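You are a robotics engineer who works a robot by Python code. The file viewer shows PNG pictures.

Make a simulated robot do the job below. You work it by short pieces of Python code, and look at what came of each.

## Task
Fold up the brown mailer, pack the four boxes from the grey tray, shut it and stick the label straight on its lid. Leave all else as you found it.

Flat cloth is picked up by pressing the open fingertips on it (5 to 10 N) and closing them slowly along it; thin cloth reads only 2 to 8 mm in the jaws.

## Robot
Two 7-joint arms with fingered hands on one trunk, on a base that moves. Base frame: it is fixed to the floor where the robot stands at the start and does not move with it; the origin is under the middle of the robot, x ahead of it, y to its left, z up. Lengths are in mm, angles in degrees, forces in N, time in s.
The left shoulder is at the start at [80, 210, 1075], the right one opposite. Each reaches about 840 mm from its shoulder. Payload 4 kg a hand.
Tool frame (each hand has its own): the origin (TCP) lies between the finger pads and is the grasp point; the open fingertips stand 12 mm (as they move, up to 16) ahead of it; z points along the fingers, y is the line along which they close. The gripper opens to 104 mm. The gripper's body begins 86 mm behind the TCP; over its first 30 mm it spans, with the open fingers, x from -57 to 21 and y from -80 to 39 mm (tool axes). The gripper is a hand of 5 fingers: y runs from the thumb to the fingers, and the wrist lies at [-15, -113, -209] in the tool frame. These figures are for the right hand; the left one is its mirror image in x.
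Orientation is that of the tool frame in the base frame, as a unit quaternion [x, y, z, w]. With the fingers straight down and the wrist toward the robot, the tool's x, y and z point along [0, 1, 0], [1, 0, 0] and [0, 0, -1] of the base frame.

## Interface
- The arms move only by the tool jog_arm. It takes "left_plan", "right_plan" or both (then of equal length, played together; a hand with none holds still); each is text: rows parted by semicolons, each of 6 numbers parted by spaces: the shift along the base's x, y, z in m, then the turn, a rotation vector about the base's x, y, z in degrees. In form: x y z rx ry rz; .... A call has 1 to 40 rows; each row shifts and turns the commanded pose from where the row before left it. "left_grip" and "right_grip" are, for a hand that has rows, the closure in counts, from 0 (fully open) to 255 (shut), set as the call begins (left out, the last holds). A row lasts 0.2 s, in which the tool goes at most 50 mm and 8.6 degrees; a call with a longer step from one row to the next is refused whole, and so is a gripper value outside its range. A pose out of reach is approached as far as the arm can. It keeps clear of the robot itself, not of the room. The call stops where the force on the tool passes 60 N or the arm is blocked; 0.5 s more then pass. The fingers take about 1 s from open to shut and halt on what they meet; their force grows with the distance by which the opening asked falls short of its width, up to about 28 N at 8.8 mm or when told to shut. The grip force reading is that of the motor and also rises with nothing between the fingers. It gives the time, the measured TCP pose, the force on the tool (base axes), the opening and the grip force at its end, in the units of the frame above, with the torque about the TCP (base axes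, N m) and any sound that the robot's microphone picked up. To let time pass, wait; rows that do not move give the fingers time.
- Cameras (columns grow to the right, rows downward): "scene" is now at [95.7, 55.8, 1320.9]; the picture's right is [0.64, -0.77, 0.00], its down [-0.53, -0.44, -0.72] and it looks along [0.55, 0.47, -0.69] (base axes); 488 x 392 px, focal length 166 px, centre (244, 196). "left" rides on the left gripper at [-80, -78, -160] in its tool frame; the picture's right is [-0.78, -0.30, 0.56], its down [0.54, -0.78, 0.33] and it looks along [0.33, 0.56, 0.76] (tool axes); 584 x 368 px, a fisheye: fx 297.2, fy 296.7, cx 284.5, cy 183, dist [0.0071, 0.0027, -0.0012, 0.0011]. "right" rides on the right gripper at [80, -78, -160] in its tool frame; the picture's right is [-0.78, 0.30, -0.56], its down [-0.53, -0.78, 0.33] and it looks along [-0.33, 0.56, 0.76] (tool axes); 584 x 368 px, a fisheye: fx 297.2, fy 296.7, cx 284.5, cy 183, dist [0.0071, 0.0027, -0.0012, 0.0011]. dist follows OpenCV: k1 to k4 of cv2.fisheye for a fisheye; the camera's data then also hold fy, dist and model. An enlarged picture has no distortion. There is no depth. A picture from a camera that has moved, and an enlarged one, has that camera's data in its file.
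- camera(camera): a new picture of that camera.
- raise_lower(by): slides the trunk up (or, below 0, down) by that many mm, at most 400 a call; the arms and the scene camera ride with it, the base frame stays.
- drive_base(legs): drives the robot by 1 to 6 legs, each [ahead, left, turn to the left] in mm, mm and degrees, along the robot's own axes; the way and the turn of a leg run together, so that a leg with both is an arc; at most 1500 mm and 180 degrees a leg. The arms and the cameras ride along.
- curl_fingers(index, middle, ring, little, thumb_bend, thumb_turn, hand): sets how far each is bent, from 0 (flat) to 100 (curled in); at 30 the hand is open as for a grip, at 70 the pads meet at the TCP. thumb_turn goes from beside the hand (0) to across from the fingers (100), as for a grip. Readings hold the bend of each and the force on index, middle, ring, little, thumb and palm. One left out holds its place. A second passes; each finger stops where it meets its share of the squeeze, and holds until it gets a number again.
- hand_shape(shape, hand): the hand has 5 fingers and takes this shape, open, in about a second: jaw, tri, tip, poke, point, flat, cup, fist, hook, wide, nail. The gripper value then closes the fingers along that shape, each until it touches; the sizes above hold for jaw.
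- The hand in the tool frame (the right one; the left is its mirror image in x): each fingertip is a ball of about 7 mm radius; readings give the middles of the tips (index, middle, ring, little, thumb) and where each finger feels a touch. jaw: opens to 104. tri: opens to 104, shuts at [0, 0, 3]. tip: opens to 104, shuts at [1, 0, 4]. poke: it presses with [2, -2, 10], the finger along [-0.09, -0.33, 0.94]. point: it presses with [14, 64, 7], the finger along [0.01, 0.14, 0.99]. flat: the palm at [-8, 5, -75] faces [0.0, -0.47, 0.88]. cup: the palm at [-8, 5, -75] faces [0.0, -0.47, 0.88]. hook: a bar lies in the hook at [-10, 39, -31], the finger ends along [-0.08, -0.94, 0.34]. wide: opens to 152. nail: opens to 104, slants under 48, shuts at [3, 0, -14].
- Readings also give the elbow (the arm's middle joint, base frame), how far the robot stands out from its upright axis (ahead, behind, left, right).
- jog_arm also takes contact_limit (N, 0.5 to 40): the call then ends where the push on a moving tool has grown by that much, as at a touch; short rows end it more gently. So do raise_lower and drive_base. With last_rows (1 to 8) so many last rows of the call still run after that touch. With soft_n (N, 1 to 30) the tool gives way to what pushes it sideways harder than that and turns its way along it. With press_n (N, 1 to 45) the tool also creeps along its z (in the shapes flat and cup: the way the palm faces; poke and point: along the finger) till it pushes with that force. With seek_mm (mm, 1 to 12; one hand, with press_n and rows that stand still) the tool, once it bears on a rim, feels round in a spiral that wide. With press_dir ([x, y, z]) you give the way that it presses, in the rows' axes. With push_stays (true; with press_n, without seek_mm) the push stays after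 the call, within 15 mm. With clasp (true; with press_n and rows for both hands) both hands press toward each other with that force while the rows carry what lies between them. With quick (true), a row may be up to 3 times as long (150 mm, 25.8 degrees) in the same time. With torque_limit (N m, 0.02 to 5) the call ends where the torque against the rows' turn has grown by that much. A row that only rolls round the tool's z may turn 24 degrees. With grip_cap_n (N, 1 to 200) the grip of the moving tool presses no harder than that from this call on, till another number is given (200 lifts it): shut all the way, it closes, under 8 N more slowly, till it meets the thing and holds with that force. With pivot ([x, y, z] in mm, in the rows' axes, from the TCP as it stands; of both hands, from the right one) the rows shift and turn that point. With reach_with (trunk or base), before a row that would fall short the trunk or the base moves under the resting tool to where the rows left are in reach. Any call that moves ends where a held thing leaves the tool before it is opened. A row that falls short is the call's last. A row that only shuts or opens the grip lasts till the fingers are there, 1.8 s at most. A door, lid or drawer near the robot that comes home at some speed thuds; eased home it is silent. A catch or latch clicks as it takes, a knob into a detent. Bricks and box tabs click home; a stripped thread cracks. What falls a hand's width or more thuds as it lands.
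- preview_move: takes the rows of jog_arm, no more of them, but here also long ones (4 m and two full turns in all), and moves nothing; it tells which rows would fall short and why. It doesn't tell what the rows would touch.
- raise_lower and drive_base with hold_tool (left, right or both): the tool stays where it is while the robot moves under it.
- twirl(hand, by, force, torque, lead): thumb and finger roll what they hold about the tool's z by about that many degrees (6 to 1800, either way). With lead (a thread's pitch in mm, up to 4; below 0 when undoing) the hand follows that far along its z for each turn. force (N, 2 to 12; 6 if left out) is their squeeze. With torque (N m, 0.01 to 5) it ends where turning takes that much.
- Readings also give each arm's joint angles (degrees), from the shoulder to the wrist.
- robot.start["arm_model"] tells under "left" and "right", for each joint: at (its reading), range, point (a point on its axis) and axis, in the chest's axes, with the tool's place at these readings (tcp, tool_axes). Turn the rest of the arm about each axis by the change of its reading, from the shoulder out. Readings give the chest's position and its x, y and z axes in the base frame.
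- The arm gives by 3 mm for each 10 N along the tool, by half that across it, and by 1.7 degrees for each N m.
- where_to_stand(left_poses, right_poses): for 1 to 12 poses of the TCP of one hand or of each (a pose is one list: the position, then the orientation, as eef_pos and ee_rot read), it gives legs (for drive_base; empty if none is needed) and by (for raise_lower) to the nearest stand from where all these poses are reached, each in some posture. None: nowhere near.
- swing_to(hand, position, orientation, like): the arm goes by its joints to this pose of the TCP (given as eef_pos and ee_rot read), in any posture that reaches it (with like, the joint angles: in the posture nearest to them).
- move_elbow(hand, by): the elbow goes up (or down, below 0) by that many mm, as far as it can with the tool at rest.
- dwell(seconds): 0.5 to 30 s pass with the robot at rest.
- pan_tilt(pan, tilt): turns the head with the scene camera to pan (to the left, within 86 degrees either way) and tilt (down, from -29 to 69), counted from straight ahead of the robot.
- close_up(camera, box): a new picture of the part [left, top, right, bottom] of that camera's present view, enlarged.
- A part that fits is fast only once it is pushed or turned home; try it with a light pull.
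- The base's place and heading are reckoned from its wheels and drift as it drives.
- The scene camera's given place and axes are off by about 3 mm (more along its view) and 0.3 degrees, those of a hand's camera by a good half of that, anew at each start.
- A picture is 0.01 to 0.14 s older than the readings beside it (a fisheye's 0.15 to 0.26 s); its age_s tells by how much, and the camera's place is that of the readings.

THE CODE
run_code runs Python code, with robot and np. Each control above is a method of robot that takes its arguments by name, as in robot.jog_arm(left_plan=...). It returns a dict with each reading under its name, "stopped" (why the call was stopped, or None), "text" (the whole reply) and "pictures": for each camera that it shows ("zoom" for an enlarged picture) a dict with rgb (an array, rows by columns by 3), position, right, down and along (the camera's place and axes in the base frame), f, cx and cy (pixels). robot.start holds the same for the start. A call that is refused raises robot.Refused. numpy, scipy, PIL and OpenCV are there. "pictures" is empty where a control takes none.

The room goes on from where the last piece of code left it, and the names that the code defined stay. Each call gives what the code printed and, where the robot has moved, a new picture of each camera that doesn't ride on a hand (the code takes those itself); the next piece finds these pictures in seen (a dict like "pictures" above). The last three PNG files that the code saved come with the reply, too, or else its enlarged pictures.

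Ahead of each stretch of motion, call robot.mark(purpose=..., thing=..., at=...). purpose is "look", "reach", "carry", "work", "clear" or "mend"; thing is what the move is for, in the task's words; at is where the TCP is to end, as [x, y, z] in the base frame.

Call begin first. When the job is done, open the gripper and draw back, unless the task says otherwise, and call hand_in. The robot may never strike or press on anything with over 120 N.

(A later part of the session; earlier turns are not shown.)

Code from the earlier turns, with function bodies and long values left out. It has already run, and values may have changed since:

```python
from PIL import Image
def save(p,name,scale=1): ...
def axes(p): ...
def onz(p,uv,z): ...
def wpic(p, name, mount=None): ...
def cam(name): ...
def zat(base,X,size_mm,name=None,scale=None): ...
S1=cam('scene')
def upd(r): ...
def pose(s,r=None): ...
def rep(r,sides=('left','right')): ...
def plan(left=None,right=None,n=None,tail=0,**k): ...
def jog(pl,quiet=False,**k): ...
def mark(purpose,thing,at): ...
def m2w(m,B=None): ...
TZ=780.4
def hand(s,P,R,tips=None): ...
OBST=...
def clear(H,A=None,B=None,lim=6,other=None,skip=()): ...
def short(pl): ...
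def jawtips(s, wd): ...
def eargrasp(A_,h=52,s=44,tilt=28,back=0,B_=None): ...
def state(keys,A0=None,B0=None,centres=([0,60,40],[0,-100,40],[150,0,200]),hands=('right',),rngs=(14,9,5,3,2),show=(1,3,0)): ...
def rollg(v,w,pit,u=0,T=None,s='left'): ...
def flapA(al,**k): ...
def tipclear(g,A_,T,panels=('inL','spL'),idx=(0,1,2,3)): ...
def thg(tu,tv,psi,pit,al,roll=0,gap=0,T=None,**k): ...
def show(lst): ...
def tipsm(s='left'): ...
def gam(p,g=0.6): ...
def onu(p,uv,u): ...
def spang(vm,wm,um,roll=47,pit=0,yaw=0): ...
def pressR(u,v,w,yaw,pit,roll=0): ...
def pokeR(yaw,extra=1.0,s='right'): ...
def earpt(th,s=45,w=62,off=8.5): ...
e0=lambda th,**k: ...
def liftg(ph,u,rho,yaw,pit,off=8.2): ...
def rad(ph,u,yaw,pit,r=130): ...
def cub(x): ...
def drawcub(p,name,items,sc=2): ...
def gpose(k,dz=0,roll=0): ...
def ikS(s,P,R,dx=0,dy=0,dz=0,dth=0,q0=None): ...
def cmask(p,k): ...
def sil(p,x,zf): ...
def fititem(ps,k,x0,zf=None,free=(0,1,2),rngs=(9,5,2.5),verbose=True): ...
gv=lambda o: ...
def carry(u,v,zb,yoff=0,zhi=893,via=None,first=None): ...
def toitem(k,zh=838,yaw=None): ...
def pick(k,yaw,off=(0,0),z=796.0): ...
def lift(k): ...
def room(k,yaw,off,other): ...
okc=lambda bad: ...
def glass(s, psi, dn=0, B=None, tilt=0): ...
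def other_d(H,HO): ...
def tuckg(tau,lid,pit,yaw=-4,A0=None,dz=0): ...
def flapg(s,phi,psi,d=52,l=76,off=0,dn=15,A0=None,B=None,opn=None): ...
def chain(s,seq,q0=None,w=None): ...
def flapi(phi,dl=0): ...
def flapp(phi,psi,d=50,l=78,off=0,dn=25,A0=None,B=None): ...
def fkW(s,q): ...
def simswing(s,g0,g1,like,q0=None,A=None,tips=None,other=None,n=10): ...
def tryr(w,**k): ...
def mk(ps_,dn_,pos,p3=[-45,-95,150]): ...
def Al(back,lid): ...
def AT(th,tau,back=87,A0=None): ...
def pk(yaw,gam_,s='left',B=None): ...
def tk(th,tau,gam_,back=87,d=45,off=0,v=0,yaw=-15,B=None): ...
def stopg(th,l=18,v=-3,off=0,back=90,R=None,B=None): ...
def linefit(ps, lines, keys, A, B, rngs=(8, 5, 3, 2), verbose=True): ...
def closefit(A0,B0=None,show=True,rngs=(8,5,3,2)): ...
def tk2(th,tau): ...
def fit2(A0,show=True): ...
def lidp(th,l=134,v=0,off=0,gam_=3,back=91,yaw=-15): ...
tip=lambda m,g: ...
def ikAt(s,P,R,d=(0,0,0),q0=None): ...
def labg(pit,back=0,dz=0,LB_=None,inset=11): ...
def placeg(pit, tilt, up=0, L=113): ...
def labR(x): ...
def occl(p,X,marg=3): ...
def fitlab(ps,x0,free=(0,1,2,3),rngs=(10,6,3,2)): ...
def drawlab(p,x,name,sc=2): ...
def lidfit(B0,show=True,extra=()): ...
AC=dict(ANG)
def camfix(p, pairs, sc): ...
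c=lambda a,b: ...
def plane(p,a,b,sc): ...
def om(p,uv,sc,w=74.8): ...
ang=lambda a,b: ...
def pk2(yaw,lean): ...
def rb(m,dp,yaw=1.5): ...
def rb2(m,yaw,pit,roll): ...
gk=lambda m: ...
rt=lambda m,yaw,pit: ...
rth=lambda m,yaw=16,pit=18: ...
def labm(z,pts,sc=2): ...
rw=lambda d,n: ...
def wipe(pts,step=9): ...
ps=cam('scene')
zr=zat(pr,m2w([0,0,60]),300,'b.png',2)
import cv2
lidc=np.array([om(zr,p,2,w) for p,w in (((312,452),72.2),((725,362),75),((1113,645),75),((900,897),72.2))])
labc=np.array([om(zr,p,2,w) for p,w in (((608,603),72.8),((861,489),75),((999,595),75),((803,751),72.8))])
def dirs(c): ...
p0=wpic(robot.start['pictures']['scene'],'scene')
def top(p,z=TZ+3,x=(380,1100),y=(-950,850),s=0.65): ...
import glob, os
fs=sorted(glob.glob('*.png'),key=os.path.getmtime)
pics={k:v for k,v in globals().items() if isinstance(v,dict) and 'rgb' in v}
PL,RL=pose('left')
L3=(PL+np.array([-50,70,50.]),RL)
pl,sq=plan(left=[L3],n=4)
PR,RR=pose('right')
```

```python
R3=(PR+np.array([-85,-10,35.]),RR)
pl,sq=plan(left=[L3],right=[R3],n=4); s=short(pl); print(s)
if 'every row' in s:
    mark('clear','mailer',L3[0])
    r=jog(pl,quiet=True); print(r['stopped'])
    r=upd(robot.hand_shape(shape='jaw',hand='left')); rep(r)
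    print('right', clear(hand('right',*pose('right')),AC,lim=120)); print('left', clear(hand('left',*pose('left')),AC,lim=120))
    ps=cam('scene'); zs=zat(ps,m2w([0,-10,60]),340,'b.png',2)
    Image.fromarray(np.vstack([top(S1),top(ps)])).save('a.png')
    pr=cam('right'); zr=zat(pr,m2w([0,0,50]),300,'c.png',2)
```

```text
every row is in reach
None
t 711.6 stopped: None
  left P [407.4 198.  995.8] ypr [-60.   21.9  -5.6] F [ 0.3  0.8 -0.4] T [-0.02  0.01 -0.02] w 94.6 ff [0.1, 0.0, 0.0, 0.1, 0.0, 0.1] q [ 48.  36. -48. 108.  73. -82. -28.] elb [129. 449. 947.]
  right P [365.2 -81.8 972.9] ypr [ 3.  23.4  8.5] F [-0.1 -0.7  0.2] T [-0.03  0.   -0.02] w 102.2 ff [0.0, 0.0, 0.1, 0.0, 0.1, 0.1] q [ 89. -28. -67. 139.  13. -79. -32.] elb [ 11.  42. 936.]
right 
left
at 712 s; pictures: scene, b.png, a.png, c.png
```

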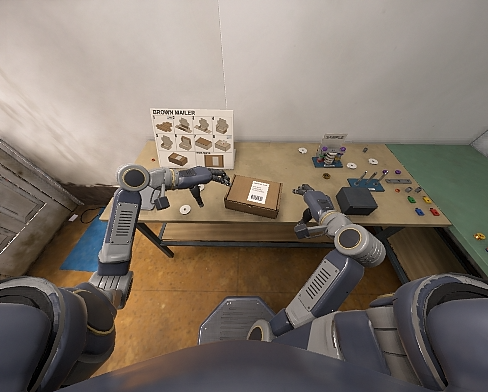

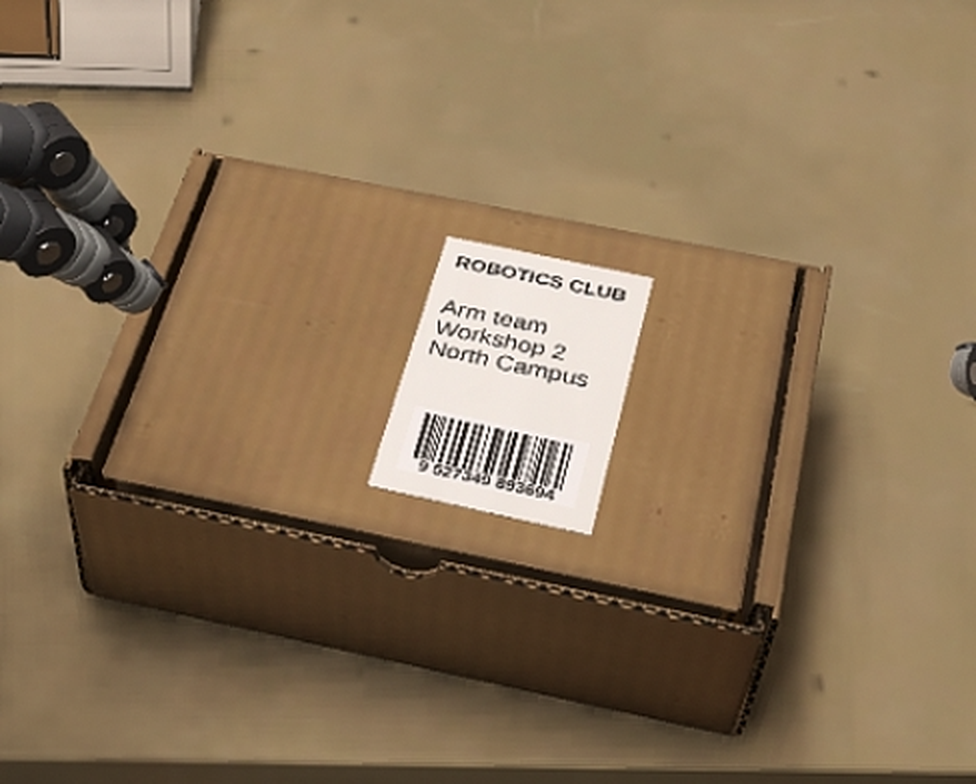

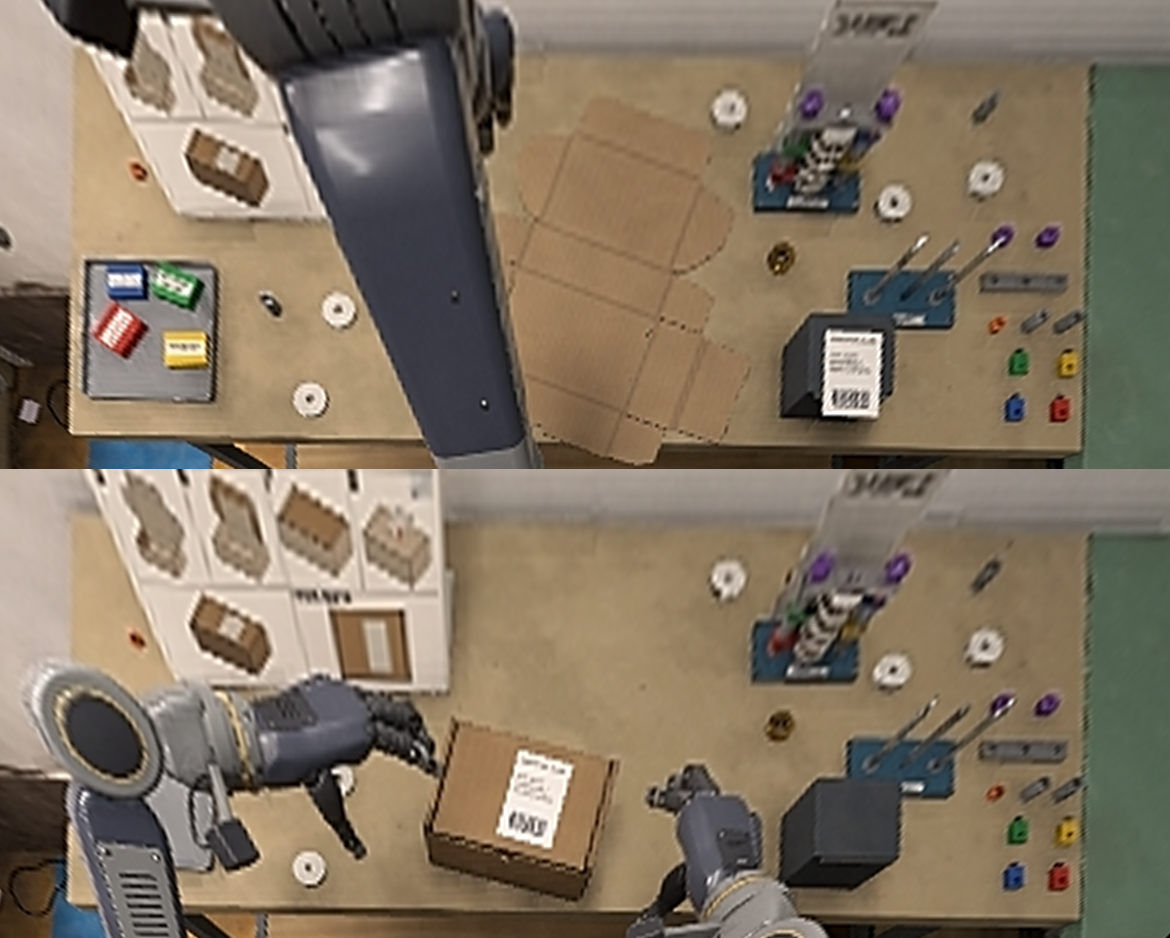

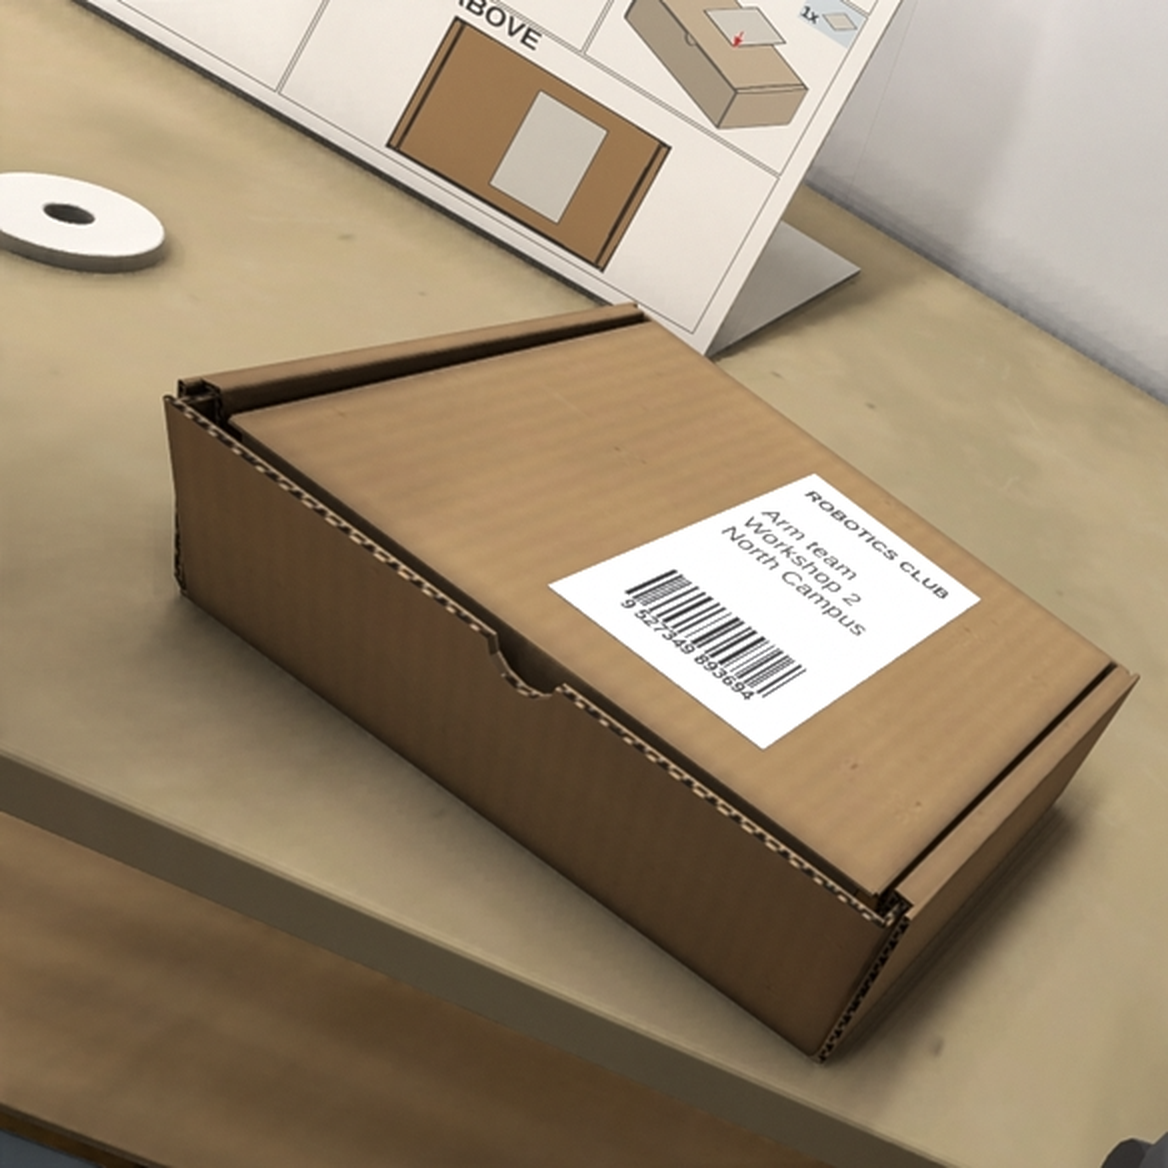

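Request:
hand_in()

```text
Handed in.
```

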